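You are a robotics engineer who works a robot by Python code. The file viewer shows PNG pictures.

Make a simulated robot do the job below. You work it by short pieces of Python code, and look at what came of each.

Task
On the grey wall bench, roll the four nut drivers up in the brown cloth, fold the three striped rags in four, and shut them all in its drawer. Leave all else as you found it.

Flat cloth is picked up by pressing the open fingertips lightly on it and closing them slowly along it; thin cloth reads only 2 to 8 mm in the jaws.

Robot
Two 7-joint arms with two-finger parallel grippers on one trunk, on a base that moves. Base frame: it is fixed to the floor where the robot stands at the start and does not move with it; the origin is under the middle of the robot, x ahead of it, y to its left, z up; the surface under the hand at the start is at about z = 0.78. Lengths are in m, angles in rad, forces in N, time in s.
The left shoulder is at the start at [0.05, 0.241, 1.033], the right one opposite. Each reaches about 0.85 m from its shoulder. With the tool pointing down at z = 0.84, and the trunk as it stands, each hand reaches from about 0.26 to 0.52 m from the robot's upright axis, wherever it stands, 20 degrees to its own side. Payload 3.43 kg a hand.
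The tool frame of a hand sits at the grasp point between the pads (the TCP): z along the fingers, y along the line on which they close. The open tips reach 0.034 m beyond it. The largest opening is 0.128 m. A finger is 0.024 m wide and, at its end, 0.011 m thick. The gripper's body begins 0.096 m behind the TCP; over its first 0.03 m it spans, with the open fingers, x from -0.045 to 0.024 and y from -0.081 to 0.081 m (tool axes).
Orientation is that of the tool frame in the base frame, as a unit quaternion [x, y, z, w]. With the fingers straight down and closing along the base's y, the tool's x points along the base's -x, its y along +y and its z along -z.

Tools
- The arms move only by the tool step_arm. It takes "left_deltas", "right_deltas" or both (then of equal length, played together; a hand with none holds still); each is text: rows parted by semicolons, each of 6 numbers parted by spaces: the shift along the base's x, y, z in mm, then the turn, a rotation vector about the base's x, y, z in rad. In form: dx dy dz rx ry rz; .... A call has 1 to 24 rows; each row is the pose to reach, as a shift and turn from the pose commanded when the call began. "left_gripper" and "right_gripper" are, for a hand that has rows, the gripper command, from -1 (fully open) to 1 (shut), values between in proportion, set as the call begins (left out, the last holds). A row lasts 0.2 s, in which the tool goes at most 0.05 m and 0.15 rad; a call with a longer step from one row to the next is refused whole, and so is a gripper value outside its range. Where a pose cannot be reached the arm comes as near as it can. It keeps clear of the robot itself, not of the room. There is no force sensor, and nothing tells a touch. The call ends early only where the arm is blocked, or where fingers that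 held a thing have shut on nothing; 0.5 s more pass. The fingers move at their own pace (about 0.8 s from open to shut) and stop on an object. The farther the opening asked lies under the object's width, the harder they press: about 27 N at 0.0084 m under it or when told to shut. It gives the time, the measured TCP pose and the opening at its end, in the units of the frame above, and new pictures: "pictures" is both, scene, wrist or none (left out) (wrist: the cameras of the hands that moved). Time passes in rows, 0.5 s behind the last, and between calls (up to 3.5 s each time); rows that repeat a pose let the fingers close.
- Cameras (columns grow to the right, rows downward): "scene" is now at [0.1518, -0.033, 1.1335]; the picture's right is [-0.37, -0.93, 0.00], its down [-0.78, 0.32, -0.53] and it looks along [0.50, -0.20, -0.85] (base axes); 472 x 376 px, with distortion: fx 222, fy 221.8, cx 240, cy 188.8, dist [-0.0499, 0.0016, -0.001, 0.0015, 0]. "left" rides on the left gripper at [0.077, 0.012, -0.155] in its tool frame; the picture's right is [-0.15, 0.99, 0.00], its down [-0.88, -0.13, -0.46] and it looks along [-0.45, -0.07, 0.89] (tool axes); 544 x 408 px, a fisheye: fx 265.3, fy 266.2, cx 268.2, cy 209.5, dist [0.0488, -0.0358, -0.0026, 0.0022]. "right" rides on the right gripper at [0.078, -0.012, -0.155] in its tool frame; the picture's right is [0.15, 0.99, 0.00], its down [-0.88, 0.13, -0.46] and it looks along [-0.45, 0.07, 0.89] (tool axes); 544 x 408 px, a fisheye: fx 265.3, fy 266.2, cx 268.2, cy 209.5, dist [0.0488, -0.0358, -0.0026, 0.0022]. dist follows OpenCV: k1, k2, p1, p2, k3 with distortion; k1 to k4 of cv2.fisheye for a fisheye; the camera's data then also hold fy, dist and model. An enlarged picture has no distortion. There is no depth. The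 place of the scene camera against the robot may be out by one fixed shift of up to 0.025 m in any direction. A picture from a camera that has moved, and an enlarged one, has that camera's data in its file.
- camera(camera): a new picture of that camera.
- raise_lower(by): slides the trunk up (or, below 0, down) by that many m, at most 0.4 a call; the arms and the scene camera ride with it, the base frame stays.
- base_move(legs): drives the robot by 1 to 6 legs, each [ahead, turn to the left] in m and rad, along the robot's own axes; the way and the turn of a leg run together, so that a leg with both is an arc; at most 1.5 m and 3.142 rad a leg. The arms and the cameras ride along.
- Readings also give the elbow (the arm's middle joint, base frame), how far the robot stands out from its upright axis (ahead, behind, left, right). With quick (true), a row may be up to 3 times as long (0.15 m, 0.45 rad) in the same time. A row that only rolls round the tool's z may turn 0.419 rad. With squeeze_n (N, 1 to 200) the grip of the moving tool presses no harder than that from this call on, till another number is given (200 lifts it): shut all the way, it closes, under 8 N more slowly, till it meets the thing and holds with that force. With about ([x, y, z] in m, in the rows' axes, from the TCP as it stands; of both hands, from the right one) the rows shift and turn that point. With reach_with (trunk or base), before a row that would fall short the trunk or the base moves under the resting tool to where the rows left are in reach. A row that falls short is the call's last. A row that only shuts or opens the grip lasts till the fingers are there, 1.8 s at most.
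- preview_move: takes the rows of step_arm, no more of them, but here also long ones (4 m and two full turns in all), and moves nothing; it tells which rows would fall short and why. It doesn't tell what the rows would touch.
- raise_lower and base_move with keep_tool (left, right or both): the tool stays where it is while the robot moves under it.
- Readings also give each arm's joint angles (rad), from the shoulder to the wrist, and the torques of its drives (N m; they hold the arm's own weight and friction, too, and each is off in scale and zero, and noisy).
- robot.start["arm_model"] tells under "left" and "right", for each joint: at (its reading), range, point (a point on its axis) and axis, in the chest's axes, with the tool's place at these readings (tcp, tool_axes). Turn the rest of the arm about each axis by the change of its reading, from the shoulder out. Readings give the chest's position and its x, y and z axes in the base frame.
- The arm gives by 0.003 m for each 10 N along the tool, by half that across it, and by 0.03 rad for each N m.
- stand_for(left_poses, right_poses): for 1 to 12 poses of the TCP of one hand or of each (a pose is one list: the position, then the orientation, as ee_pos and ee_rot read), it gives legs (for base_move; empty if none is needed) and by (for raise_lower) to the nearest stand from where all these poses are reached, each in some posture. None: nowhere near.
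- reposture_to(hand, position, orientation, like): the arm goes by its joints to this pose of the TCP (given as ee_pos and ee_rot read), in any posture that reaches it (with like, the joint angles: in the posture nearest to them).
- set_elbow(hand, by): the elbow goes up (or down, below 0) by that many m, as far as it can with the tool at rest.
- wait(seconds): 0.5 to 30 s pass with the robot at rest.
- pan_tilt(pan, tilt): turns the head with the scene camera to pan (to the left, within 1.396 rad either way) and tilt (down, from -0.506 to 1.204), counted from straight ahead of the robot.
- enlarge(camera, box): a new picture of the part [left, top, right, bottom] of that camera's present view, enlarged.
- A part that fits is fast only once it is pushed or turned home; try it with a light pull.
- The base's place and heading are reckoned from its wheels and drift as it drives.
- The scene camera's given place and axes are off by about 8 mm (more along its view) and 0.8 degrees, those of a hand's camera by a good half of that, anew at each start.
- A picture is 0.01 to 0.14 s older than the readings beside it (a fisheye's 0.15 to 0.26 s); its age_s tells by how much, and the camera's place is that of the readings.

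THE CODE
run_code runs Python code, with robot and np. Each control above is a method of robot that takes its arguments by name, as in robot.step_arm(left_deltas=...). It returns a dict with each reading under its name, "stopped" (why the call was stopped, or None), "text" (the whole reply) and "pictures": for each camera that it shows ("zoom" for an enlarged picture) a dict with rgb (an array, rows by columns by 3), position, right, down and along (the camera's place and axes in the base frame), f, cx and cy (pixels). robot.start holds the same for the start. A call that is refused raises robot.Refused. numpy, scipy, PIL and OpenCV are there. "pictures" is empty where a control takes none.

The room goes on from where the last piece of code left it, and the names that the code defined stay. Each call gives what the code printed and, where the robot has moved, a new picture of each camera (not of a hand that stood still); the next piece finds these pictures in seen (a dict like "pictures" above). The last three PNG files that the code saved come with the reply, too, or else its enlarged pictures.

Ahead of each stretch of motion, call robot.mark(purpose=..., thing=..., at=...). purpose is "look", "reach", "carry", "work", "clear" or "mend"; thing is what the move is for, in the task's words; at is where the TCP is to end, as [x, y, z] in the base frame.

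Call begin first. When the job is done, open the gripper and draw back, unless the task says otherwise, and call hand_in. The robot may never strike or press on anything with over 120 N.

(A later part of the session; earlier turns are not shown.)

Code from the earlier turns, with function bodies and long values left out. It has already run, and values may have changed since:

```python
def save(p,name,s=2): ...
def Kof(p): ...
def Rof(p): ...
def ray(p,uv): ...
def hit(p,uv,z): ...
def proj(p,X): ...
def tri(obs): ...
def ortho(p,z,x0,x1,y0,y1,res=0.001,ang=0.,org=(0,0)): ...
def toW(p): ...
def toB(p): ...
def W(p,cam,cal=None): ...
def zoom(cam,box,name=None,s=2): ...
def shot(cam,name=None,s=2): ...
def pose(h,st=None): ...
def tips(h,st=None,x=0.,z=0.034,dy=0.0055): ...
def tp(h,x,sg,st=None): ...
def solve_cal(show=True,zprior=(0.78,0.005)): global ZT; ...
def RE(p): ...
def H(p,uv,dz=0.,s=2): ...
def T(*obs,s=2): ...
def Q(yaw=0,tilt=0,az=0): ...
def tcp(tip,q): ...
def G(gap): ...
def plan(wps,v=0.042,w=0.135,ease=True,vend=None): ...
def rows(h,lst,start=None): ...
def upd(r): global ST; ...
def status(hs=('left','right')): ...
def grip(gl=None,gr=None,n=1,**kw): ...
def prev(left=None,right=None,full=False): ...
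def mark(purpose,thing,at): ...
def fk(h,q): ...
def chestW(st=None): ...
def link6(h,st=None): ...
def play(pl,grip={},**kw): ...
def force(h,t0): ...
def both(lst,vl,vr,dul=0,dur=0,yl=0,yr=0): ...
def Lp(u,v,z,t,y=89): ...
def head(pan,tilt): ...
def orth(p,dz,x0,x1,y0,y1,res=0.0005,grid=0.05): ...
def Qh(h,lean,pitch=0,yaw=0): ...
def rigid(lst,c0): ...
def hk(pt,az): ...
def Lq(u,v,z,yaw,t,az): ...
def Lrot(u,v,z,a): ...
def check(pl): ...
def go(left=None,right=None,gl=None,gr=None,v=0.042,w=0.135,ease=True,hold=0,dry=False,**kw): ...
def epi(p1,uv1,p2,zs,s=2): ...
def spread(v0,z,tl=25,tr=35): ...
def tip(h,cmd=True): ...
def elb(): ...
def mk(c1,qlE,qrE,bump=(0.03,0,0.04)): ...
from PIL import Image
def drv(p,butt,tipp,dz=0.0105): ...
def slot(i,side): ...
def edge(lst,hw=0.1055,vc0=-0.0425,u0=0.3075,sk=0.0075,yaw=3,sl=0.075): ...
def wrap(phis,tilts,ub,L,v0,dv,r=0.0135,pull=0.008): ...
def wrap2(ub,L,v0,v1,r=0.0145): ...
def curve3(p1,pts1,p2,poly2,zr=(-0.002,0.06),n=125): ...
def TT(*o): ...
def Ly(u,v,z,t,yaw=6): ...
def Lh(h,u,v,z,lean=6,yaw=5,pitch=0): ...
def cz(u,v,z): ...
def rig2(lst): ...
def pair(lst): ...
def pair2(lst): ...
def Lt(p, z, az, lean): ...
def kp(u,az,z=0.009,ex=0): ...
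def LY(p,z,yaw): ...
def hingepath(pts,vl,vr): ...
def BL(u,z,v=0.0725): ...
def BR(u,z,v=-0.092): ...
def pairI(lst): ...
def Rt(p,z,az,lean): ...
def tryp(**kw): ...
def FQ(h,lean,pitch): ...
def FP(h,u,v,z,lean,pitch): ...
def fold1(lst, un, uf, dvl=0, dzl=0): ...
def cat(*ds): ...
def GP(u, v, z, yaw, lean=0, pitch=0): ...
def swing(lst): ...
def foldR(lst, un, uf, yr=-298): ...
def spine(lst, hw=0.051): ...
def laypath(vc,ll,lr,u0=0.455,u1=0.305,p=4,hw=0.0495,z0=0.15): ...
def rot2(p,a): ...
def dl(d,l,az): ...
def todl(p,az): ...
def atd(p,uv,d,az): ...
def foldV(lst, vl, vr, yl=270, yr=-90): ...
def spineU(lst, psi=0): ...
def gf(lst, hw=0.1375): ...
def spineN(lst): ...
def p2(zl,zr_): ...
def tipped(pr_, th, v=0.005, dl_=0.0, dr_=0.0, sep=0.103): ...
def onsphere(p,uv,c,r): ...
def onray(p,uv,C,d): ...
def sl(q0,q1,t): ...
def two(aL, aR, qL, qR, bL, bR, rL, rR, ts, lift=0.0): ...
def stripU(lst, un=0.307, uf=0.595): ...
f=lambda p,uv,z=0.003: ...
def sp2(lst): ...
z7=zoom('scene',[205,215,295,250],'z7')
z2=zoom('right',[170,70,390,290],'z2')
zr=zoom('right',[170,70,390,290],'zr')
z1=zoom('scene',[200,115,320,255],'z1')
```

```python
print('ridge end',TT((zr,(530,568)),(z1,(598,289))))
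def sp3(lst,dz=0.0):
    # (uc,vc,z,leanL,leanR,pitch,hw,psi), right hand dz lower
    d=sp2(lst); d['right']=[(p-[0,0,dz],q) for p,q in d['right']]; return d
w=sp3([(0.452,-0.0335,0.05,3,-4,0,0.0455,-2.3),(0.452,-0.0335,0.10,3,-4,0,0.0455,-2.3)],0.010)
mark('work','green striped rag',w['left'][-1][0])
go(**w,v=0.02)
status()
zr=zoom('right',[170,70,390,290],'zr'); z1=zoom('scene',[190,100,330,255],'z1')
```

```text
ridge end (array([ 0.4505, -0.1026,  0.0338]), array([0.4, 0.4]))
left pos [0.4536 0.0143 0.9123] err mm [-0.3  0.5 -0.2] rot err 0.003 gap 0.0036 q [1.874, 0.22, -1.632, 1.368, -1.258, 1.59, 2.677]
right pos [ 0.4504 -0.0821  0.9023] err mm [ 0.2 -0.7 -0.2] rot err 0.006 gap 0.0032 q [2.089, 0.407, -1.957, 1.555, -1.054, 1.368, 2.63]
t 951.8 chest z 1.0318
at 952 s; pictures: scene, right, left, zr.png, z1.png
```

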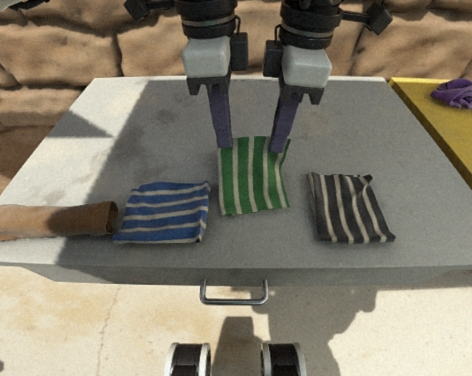

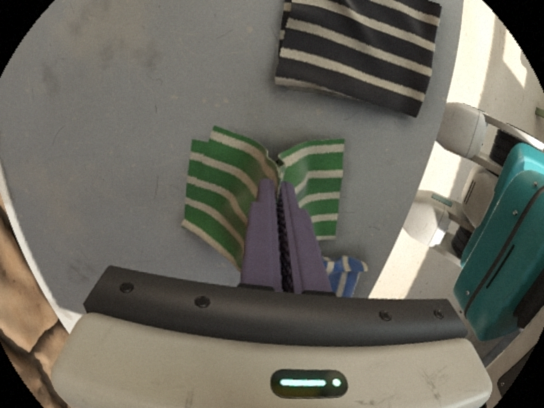

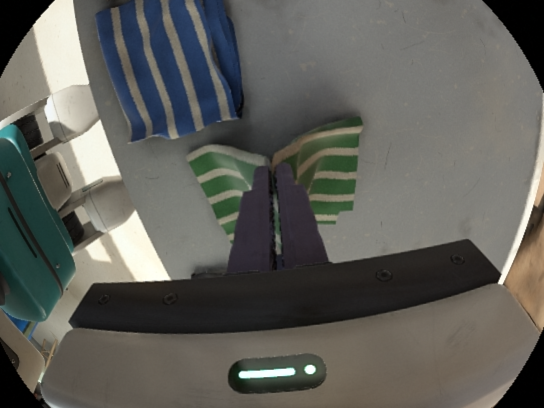

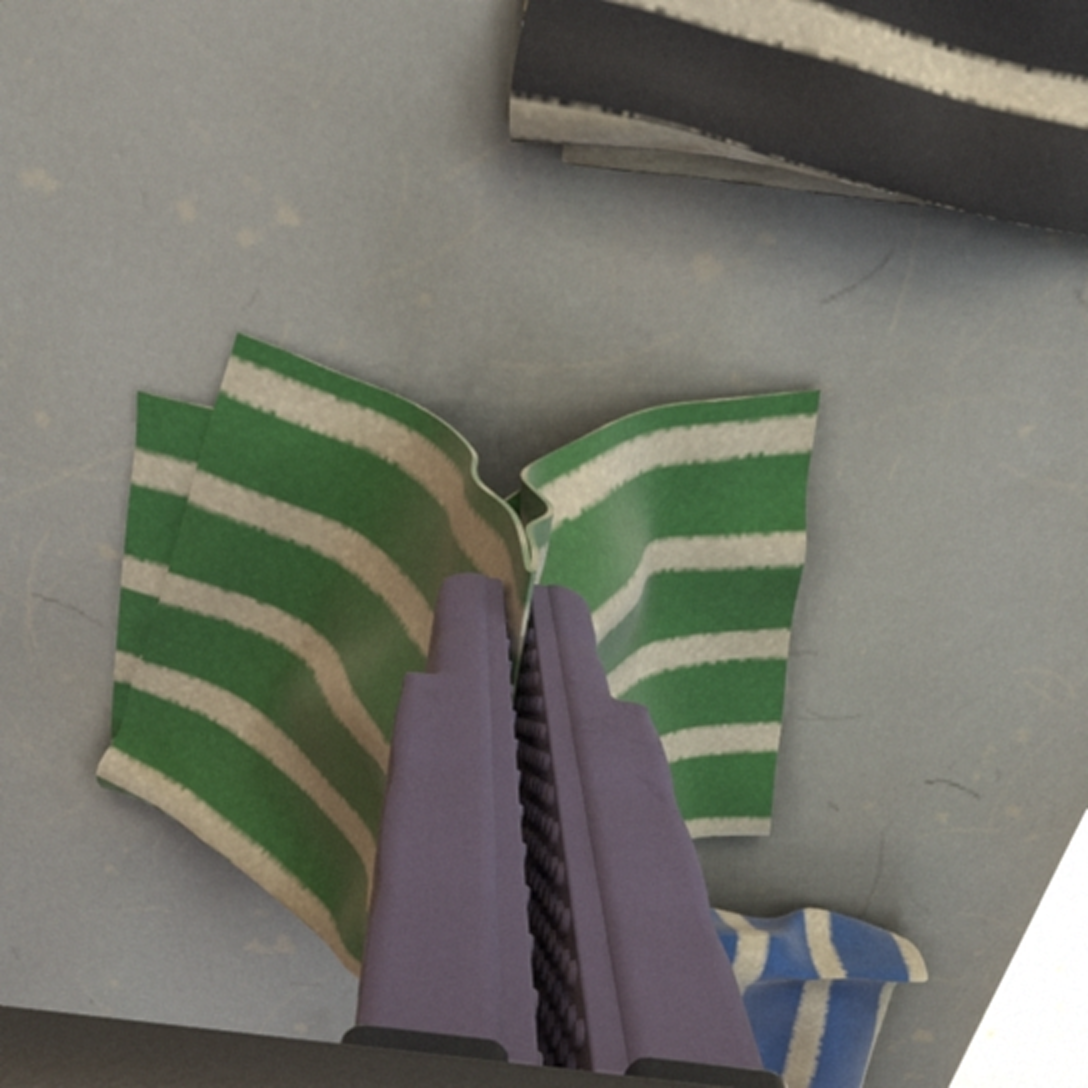

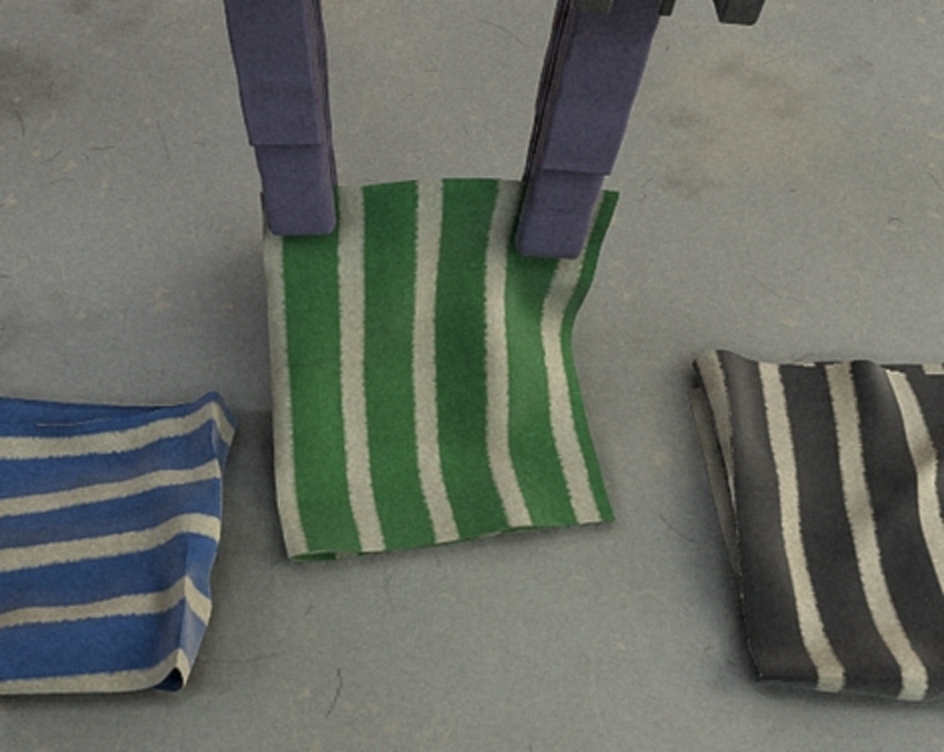

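```python
w=sp3([(0.46,-0.035,0.15,3,-4,0,0.0455,-1.5),(0.475,-0.04,0.178,3,-4,4,0.0455,0),(0.52,-0.045,0.175,3,-4,10,0.0455,0)],0.010)
print(tryp(**w,v=0.025))
go(**w,v=0.025)
status()
zr=zoom('right',[170,90,390,310],'zr'); z1=zoom('scene',[180,50,340,210],'z1'); zl=zoom('left',[170,70,390,290],'zl')
```

```text
OK
left pos [0.5142 0.0026 0.987 ] err mm [ 0.1  0.4 -0. ] rot err 0.005 gap 0.0036 q [1.988, 0.105, -1.614, 1.107, -1.323, 1.62, 2.588]
right pos [ 0.5142 -0.093   0.9767] err mm [ 0.1 -0.2 -0.3] rot err 0.003 gap 0.0032 q [2.157, 0.363, -1.911, 1.344, -1.114, 1.435, 2.477]
t 953.7 chest z 1.0319
at 956 s; pictures: scene, right, left, zr.png, z1.png, zl.png
```

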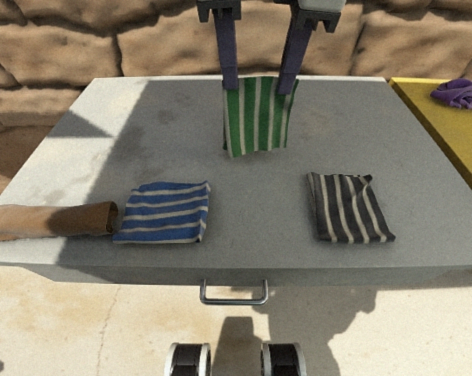

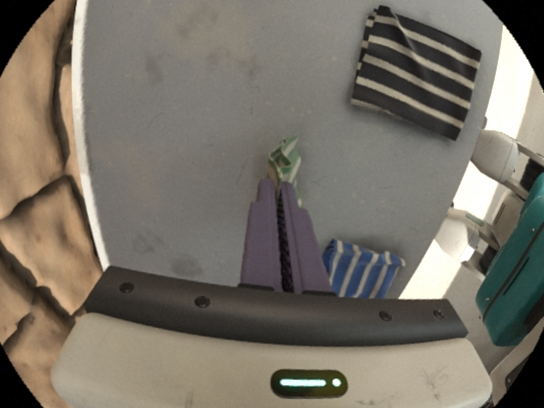

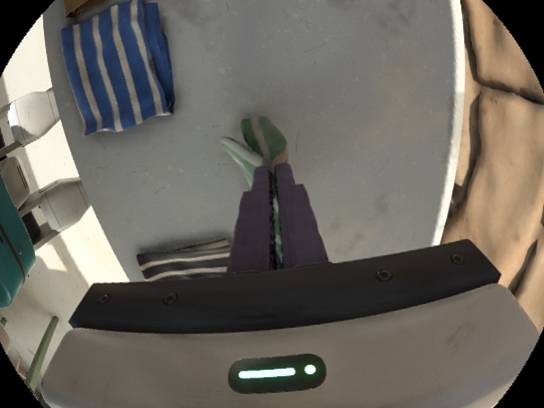

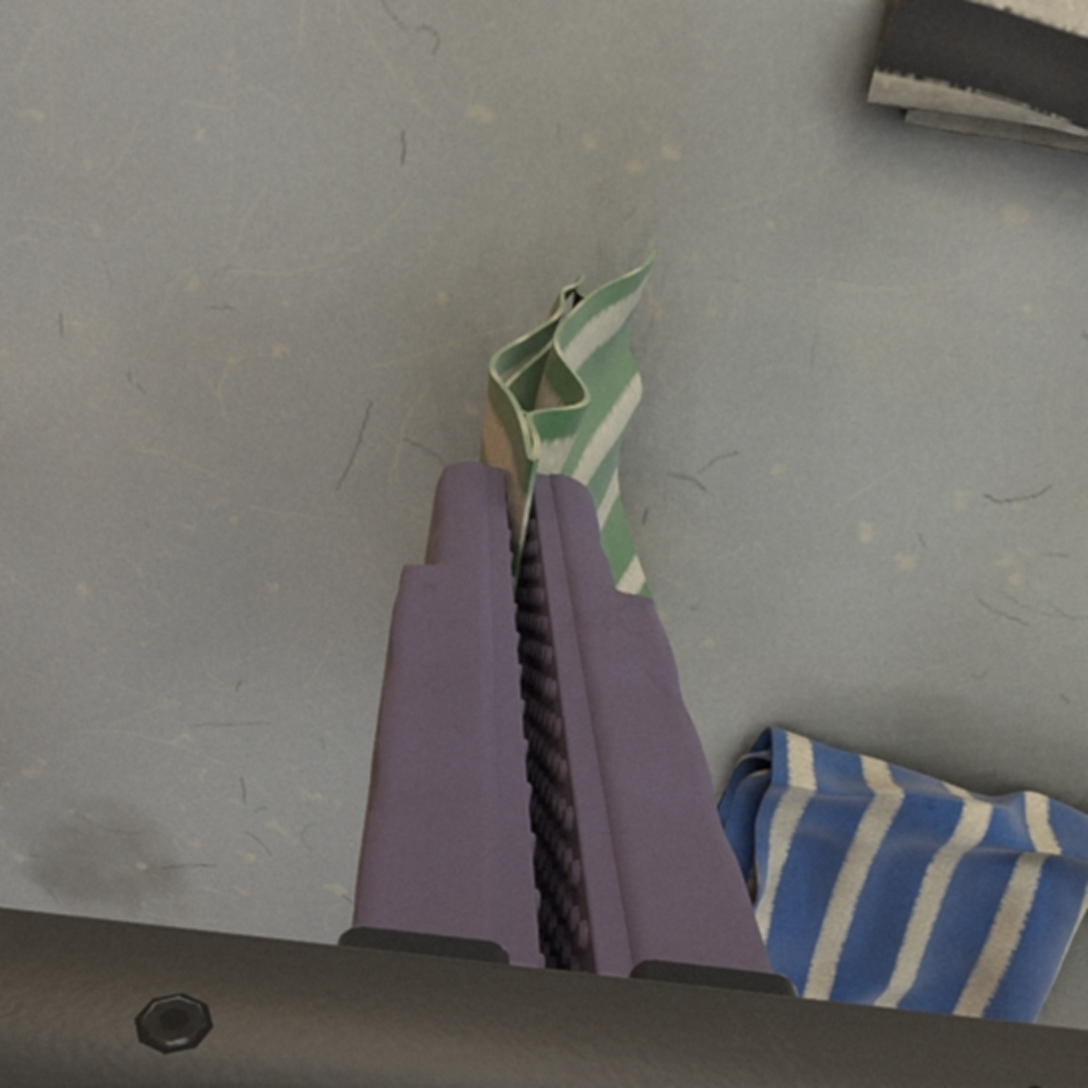

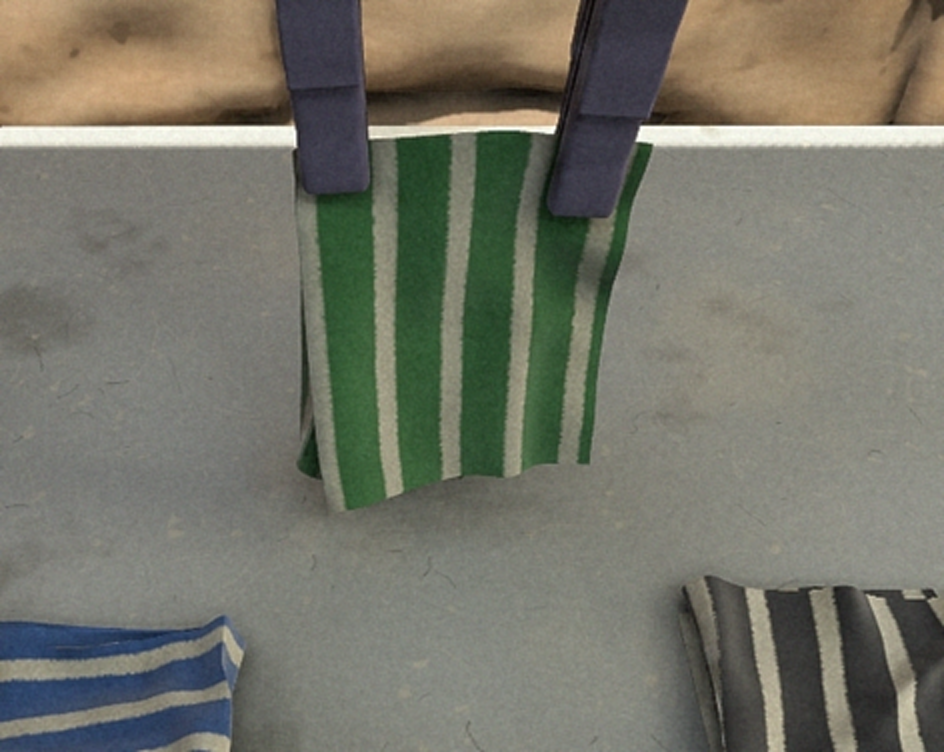

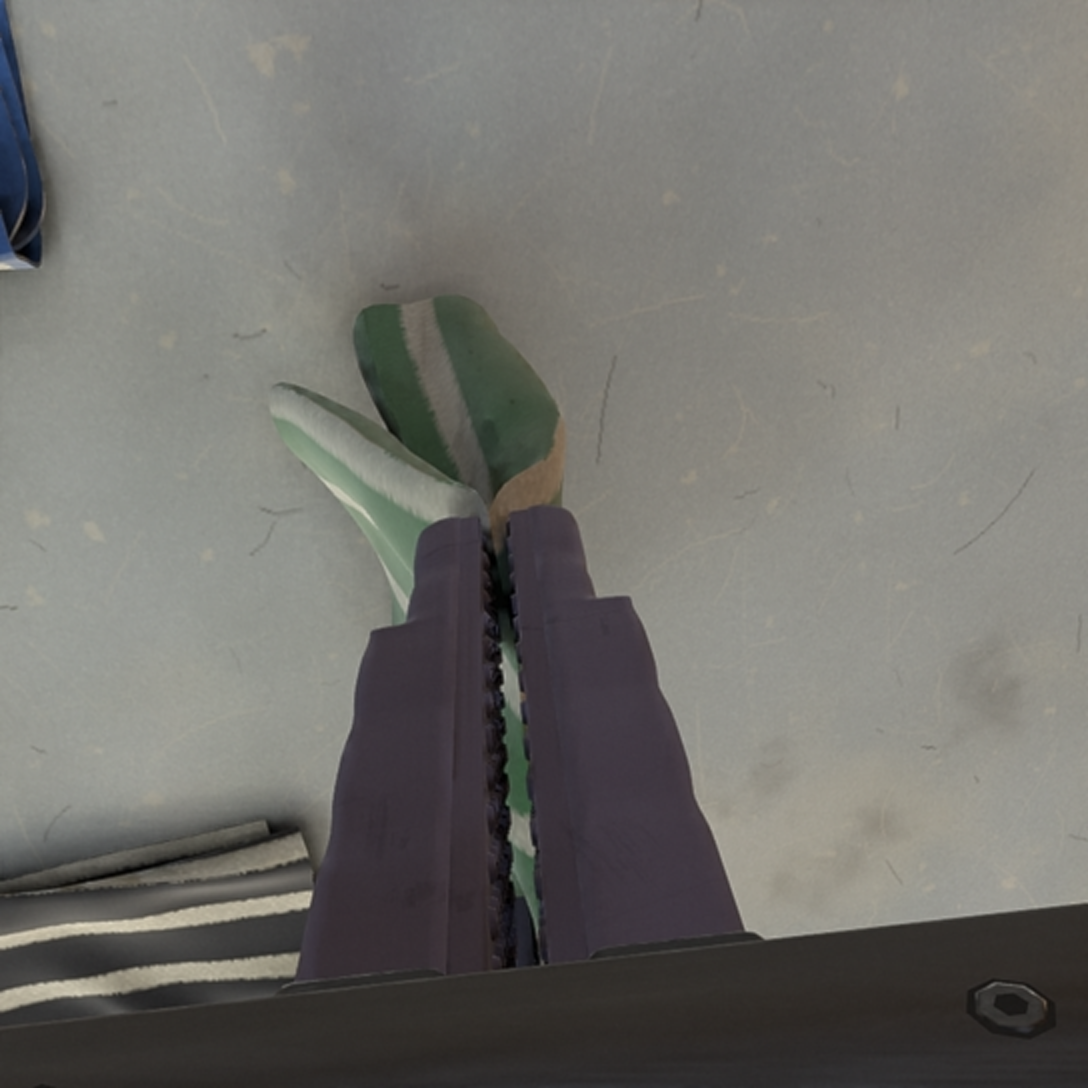

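```python
print('near fold end',TT((zl,(272,387)),(z1,(335,510))))
print('near hem corner',TT((zr,(652,253)),(z1,(589,463))))
print('far fold end',TT((zl,(450,296)),(z1,(299,466))),TT((zl,(365,310)),(z1,(305,474))))
```

```text
near fold end (array([0.4835, 0.0073, 0.0332]), array([1., 1.]))
near hem corner (array([ 0.506 , -0.1139,  0.0406]), array([1.3, 1.3]))
far fold end (array([0.538 , 0.0235, 0.0135]), array([3.5, 3.5])) (array([0.5131, 0.0224, 0.0287]), array([0.7, 0.7]))
at 956 s; pictures: none, as the robot has not moved
```

```python
def spz(lst,vc,hw=0.0455,ll=3,lr=-4):
    # (u,zL,zR,pitch)
    return dict(left=[GP(u,vc+hw,zl,270,ll,p) for u,zl,zr,p in lst],right=[GP(u,vc-hw,zr,-270,lr,p) for u,zl,zr,p in lst])
lay=spz([(0.505,0.152,0.142,11),(0.465,0.134,0.124,13),(0.415,0.116,0.106,15),(0.378,0.089,0.079,17),(0.348,0.057,0.048,19),(0.328,0.03,0.023,21),(0.319,0.016,0.012,22)],-0.047)
print(tryp(**lay,v=0.025))
mark('carry','green striped rag',lay['left'][-1][0])
go(**lay,v=0.025)
status();elb()
ps=shot('scene','ps'); pl=shot('left','pl'); pr=shot('right','pr')
```

```text
left hand would fall short: row 11, 12 (row 11: the arm would meet the robot's body; short by 0.006 m and 0.0 rad; another posture of the arm reaches the last pose; with reach_with the robot looks for a place from which the rows a
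left hand would fall short: row 11, 12 (row 11: the arm would meet the robot's body; short by 0.006 m and 0.0 rad; another posture of the arm reaches the last pose; with reach_with the robot looks for a place from which the rows are in reach)
right hand would fall short: row 10, 11, 12 (row 10: joint 3, 7 at its end (1 is at the shoulder); short by 0.013 m and 0.017 rad; another posture of the arm reaches the last pose; with reach_with the robot looks for a place from which the rows are in reach)
Traceback (most recent call last):
  File "code399", line 7, in <module>
    go(**lay,v=0.025)
    ~~^^^^^^^^^^^^^^^
  File "code77", line 12, in go
    if 'every row is in reach' not in t: print(t);raise RuntimeError('not in reach, nothing moved')
                                                  ^^^^^^^^^^^^^^^^^^^^^^^^^^^^^^^^^^^^^^^^^^^^^^^^^
RuntimeError: not in reach, nothing moved
at 956 s; pictures: scene
```

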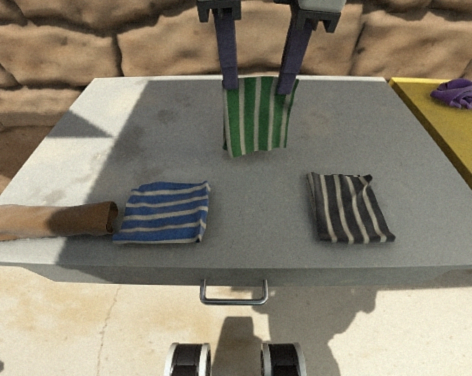

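```python
for ue,pe in [(0.35,12),(0.35,18),(0.365,20),(0.335,10)]:
    u0=0.52; 
    lay=spz([(0.512,0.152,0.142,10),(ue+0.135,0.136,0.126,10),(ue+0.093,0.114,0.104,10+(pe-10)*.3),(ue+0.058,0.088,0.078,10+(pe-10)*.6),(ue+0.029,0.057,0.048,10+(pe-10)*.8),(ue+0.009,0.03,0.023,pe),(ue,0.016,0.012,pe)],-0.047)
    print(ue,pe,tryp(**lay,v=0.025))
```

```text
0.35 12 OK
0.35 18 right hand would fall short: row 10, 11 (row 10: joint 3, 7 at its end (1 is at the shoulder); short by 0.017 m and 0.017 rad; another posture of the arm reaches the last pose; with reach_with the robot looks for a place from whic
0.365 20 OK
0.335 10 OK
at 956 s; pictures: scene
```

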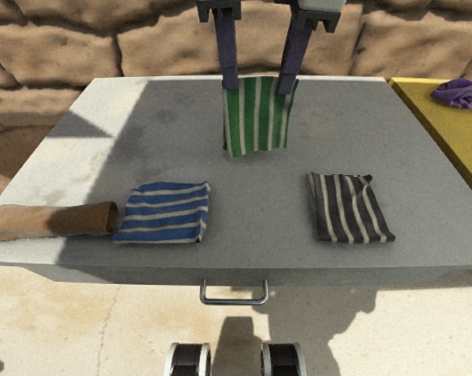

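```python
ue,pe=0.337,10
lay=spz([(0.510,0.152,0.142,10),(ue+0.138,0.136,0.126,10),(ue+0.093,0.114,0.104,10),(ue+0.058,0.088,0.078,10),(ue+0.029,0.057,0.048,10),(ue+0.009,0.03,0.023,pe),(ue,0.016,0.012,pe)],-0.047)
mark('carry','green striped rag',lay['left'][-1][0])
go(**lay,v=0.025)
status();elb()
ps=shot('scene','ps'); pl=shot('left','pl'); pr=shot('right','pr')
```

```text
left pos [0.3315 0.0003 0.8276] err mm [ 0.4  0.  -0.4] rot err 0.005 gap 0.0036 q [2.524, -0.075, -2.323, 2.026, -0.869, 0.628, 3.007]
right pos [ 0.332  -0.0954  0.8247] err mm [ 0.9 -0.6  0.7] rot err 0.006 gap 0.0032 q [2.543, 0.239, -2.471, 2.253, -1.134, 0.607, 3.012]
t 958.5 chest z 1.0319
elbows [0.2098 0.2057 1.275 ] [ 0.206  -0.3001  1.274 ]
at 958 s; pictures: scene, right, left, ps.png, pl.png, pr.png
```

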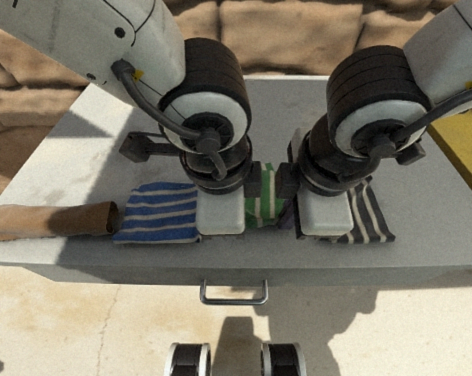

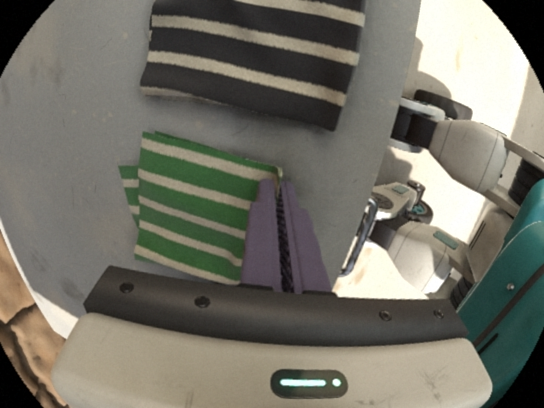

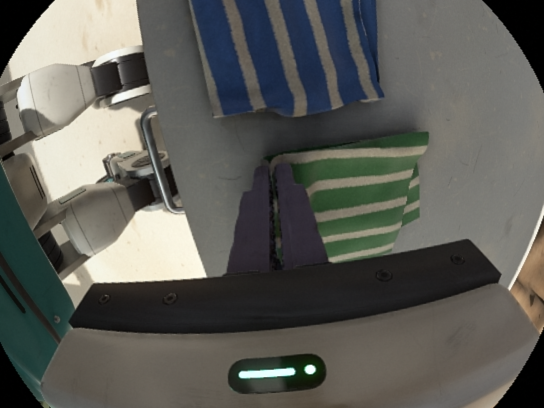

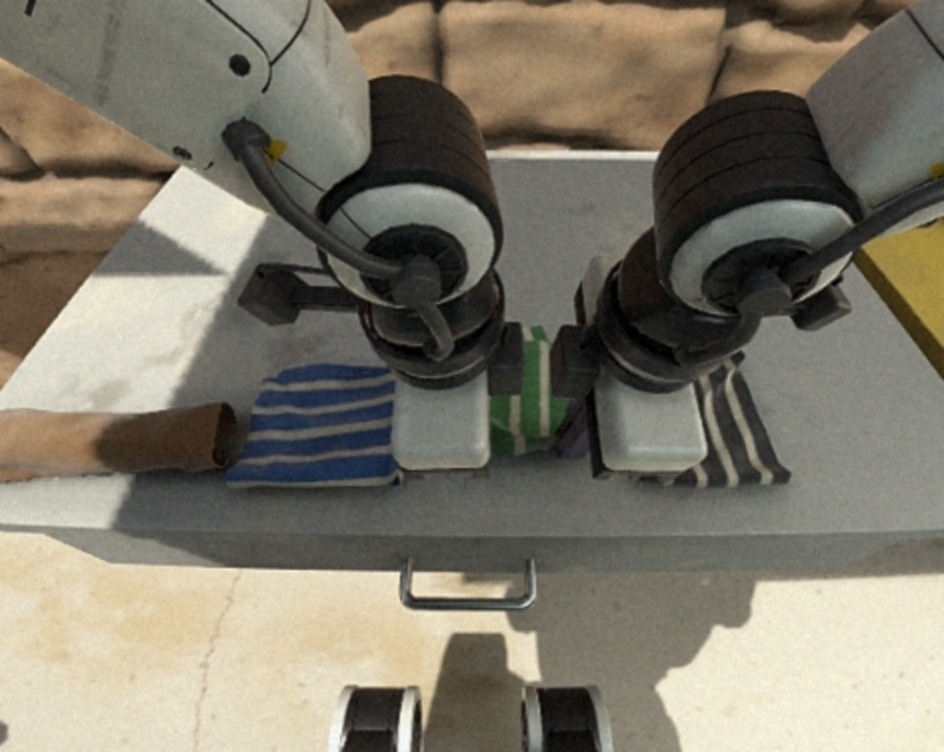

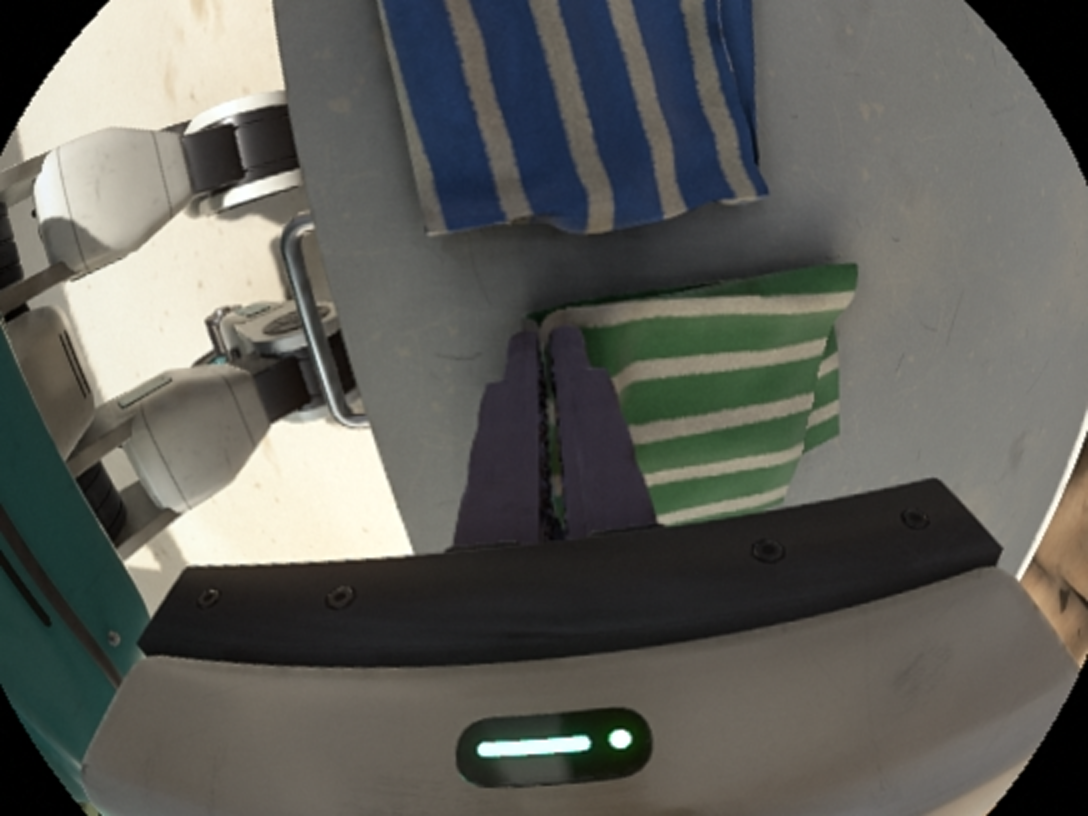

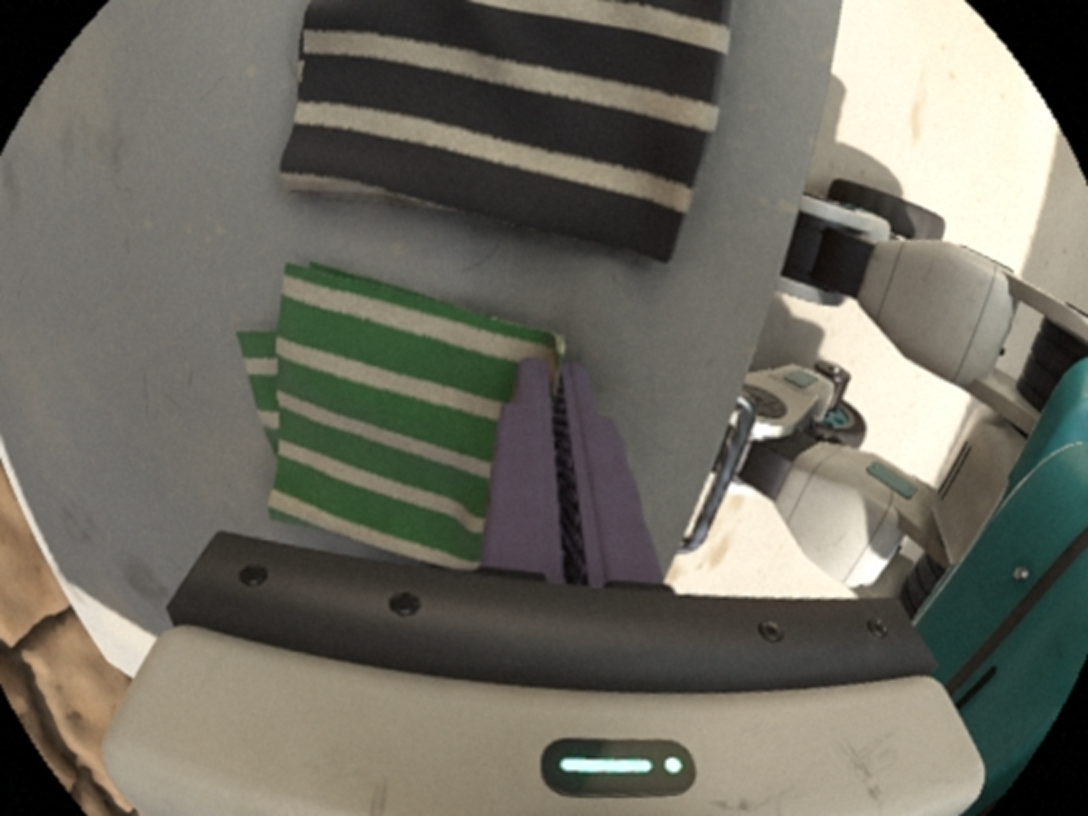

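```python
mark('clear','green striped rag',GP(0.36,0.10,0.12,270,3,0)[0])
go(**spz([(0.331,0.018,0.0145,8),(0.329,0.019,0.016,7)],-0.047),gl=0.02,gr=0.02,v=0.004,hold=1)
up=dict(left=[GP(0.325,-0.001,0.05,270,3,4),GP(0.34,0.05,0.11,255,3,0),GP(0.36,0.15,0.13,225,2,0)],right=[GP(0.325,-0.093,0.05,-270,-4,4),GP(0.34,-0.14,0.11,-250,-3,0),GP(0.35,-0.2,0.13,-215,-2,0)])
print(tryp(**up))
go(**up,v=[0.02,0.04,0.04])
status();elb()
ps=shot('scene','ps'); z1=zoom('scene',[190,150,310,250],'z1')
```

```text
OK
left pos [0.3599 0.1514 0.9421] err mm [-0.1  0.3 -0.5] rot err 0.004 gap 0.0194 q [2.466, 0.606, -2.168, 1.937, -0.883, 1.323, 1.817]
right pos [ 0.3499 -0.2019  0.9423] err mm [-0.1 -0.7 -0.3] rot err 0.002 gap 0.0205 q [2.47, 0.808, -2.154, 2.011, -0.972, 1.426, 1.599]
t 961.9 chest z 1.0311
elbows [0.1949 0.4066 1.23  ] [ 0.1708 -0.4515  1.201 ]
at 962 s; pictures: scene, right, left, ps.png, z1.png
```

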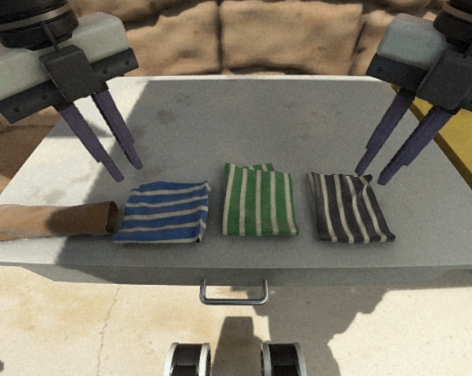

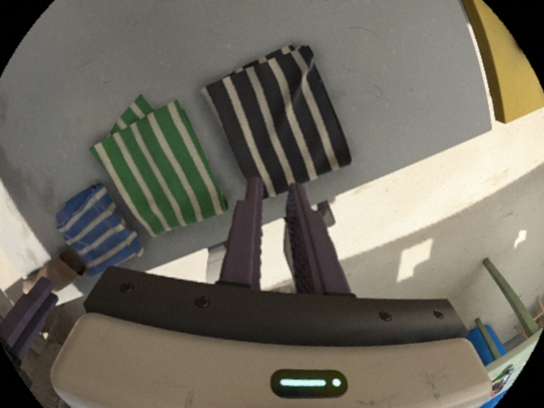

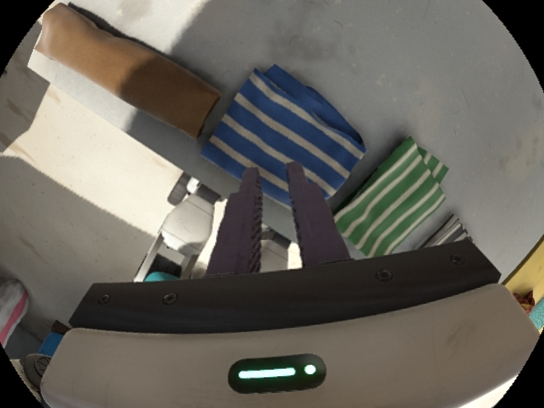

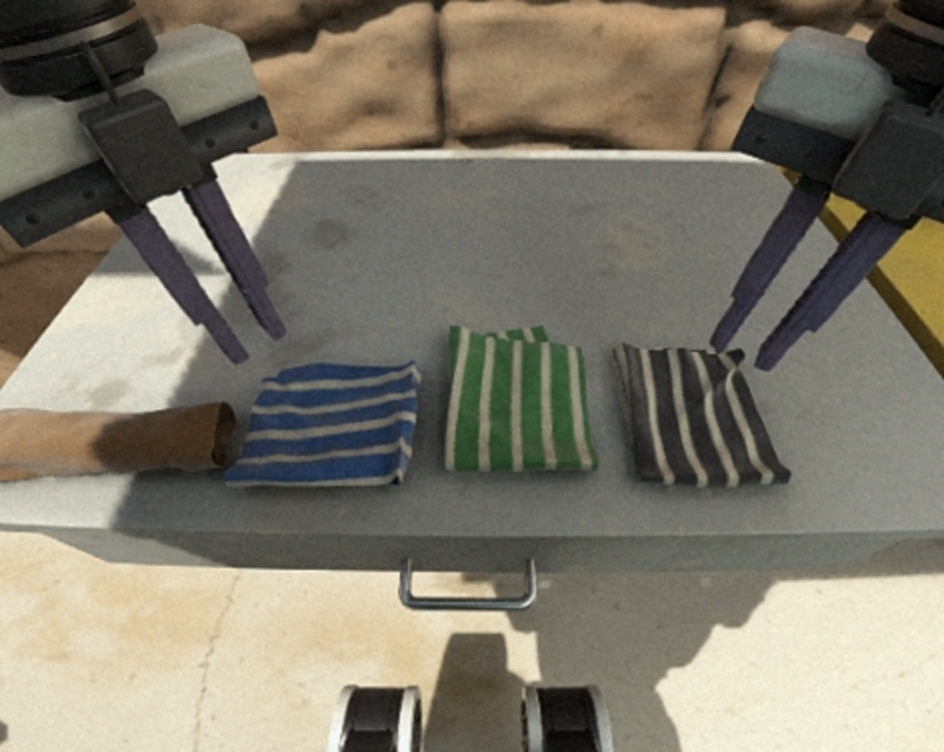

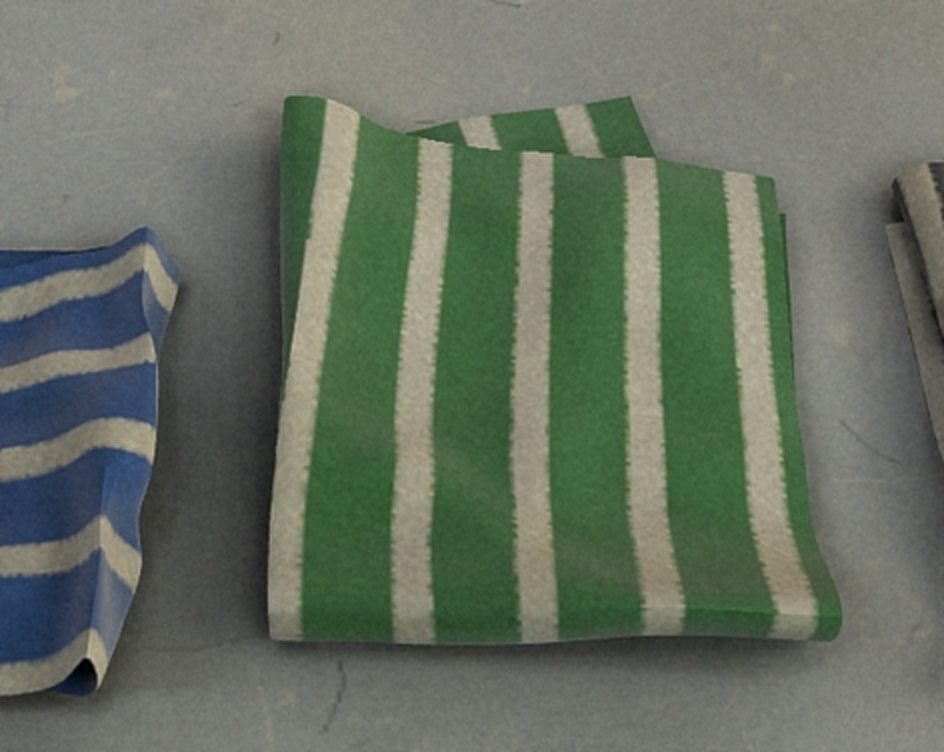

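```python
z2=zoom('right',[80,85,240,245],'z2'); z3=zoom('left',[320,120,470,270],'z3'); z4=zoom('left',[190,50,380,220],'z4')
```

```text
at 962 s; pictures: z2.png, z3.png, z4.png
```

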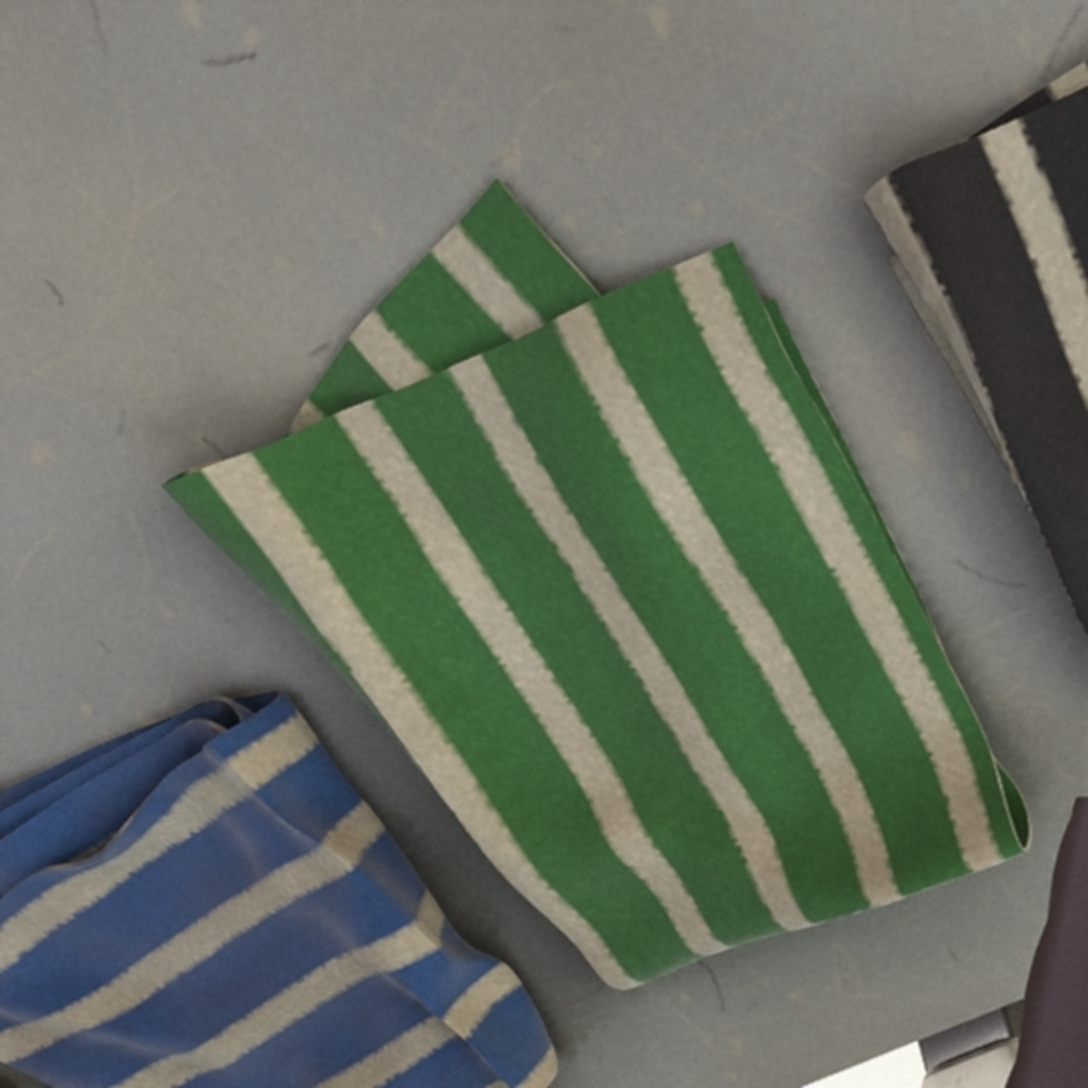

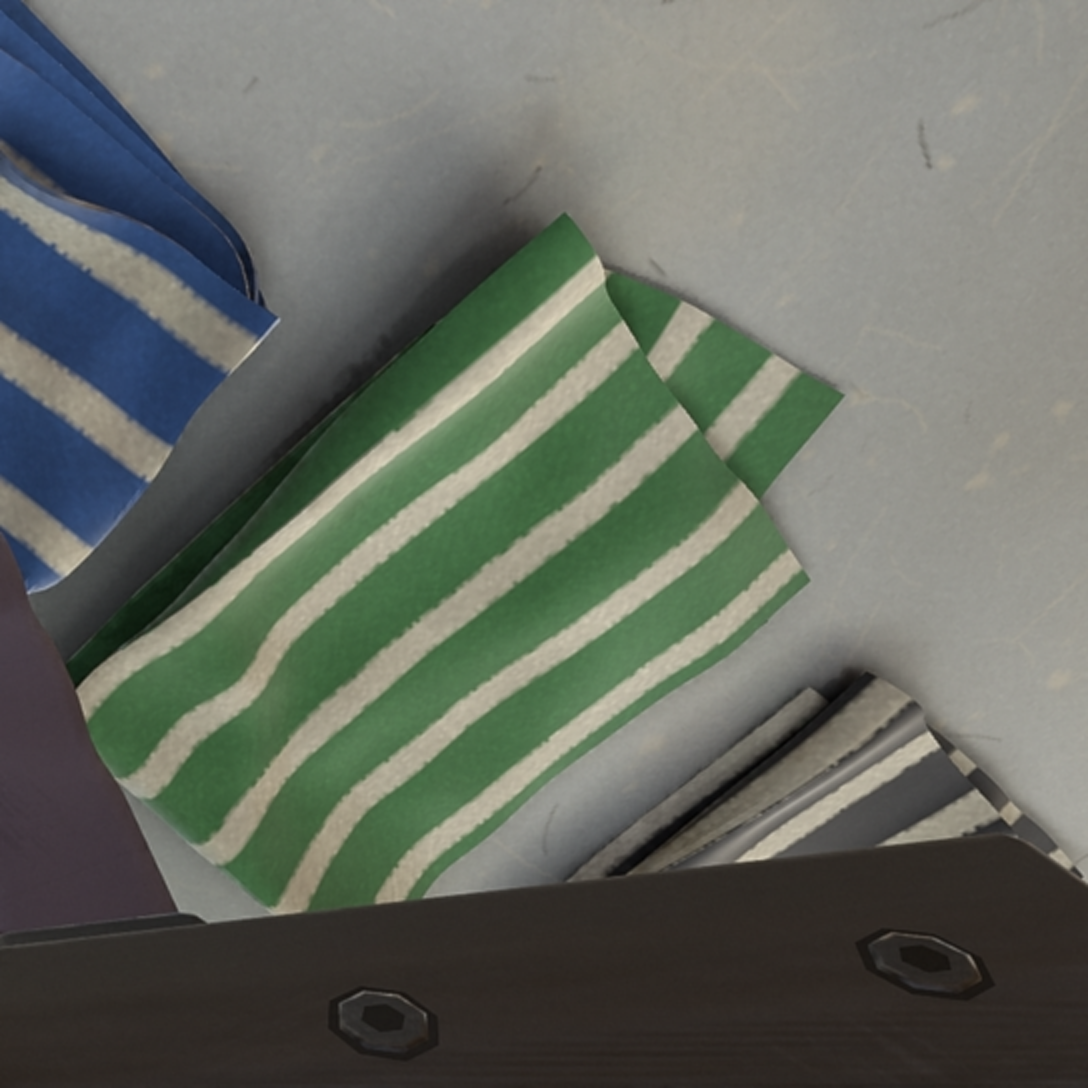

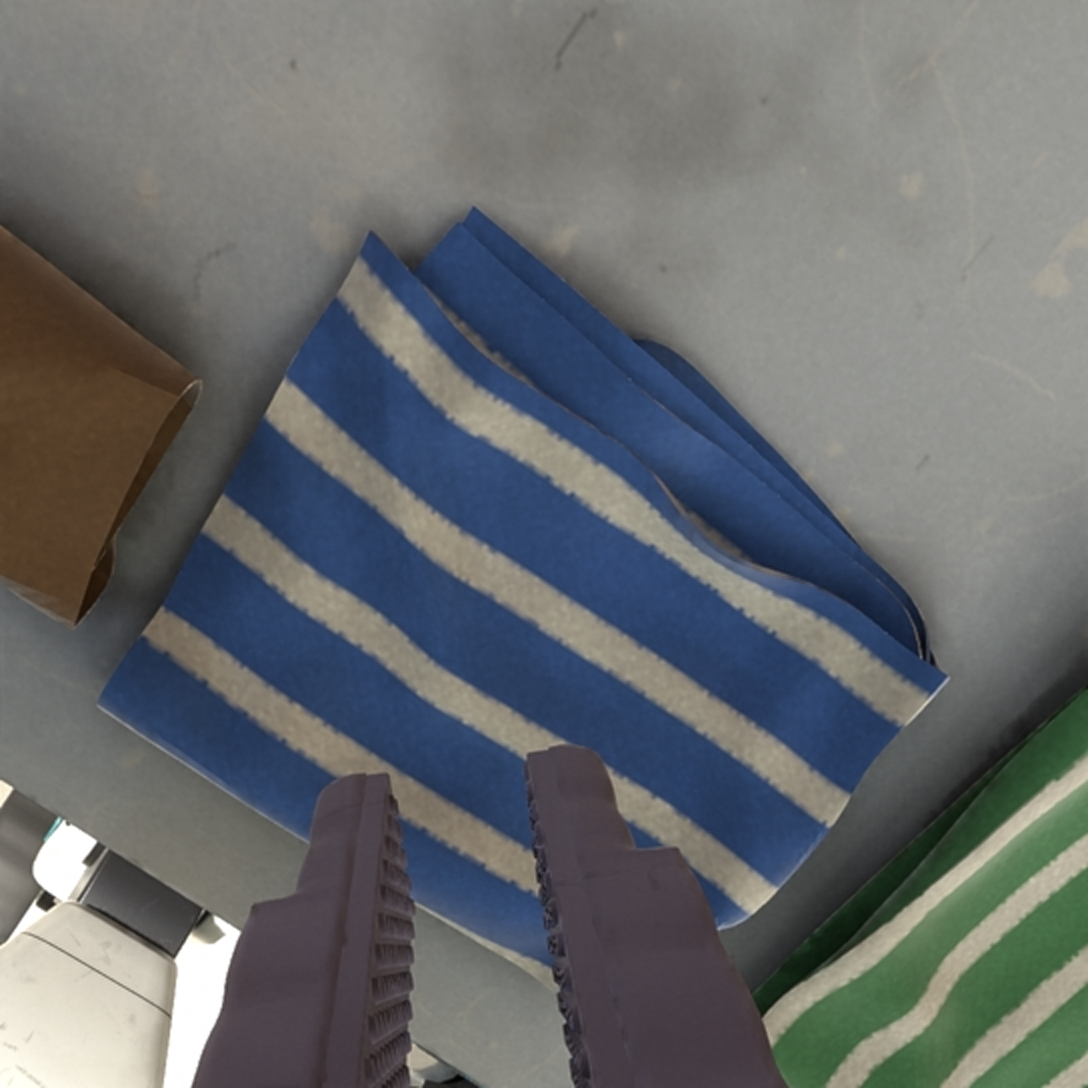

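```python
print('top corner',TT((z2,(732,242)),(z3,(810,578)),(z1,(773,178))))
print('2nd corner',TT((z2,(498,179)),(z3,(845,396)),(z1,(631,96))))
print('bottom corner',f(z2,(775,300),0.001),f(z1,(786,214),0.001))
print('fold end',TT((z2,(163,486)),(z3,(566,213)),(z1,(285,98))))
print('spine hem end',TT((z2,(1026,848)),(z1,(838,636))))
print('spine fold end',TT((z2,(615,988)),(z1,(272,637))))
print('2nd hem goes under at',f(z2,(600,295),0.002),' 2nd end goes under at',f(z2,(290,433),0.003))
pr=shot('right');im=orth(pr,0.004,0.28,0.54,-0.32,0.06,0.0004,0.02);Image.fromarray(im).save('o.png')
```

```text
top corner (array([ 0.463 , -0.123 , -0.0003]), array([1. , 2.8, 2.2]))
2nd corner (array([ 0.4958, -0.0846,  0.0007]), array([1.1, 2.6, 2.1]))
bottom corner [ 0.4495 -0.1259] [ 0.4511 -0.1249]
fold end (array([0.4773, 0.0184, 0.0197]), array([1.1, 1.9, 2. ]))
spine hem end (array([ 0.3111, -0.1134,  0.0177]), array([0.3, 0.3]))
spine fold end (array([0.3176, 0.0174, 0.0085]), array([1.8, 1.8]))
2nd hem goes under at [ 0.4676 -0.0913]  2nd end goes under at [ 0.4758 -0.0059]
at 962 s; pictures: o.png
```

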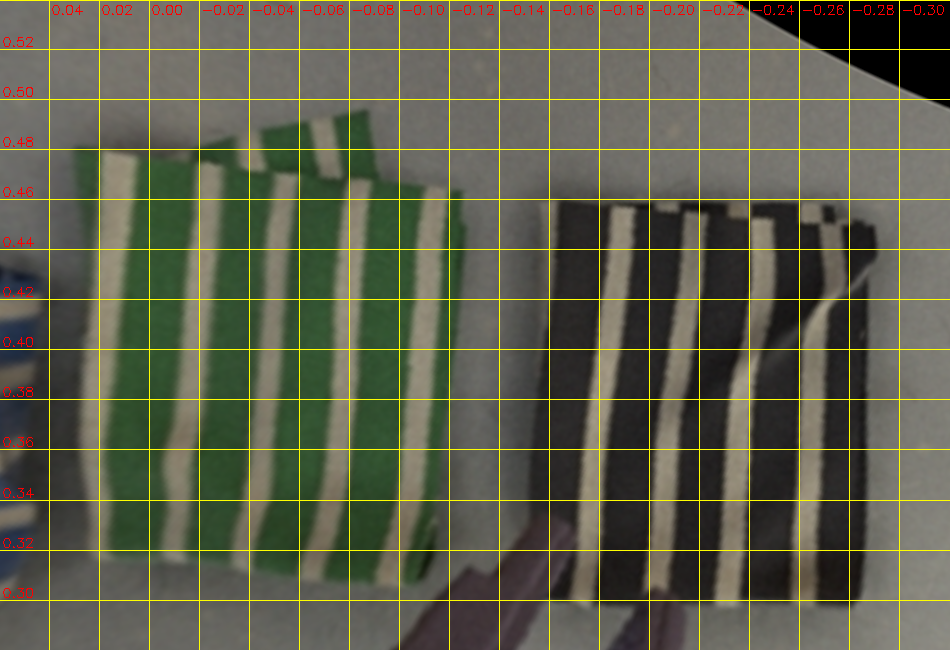

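```python
w=[GP(0.44,-0.125,0.085,-190,0,0),GP(0.484,-0.074,0.022,-178,0,0),GP(0.484,-0.073,0.008,-178,0,0),GP(0.484,-0.073,0.0018,-178,0,0)]
print(tryp(right=w))
mark('mend','green striped rag',w[-1][0])
go(right=w,gr=0,v=[0.042,0.035,0.012,0.004])
status(['right'])
zr=zoom('right',[120,110,380,370],'zr'); z1=zoom('scene',[190,130,320,250],'z1')
```

```text
OK
right pos [ 0.4842 -0.0732  0.8156] err mm [ 0.2 -0.2  1.2] rot err 0.003 gap 0.0 q [1.948, 0.26, -2.077, 1.4, -1.124, 1.265, 0.946]
t 964.0 chest z 1.0309
at 964 s; pictures: scene, right, zr.png, z1.png
```

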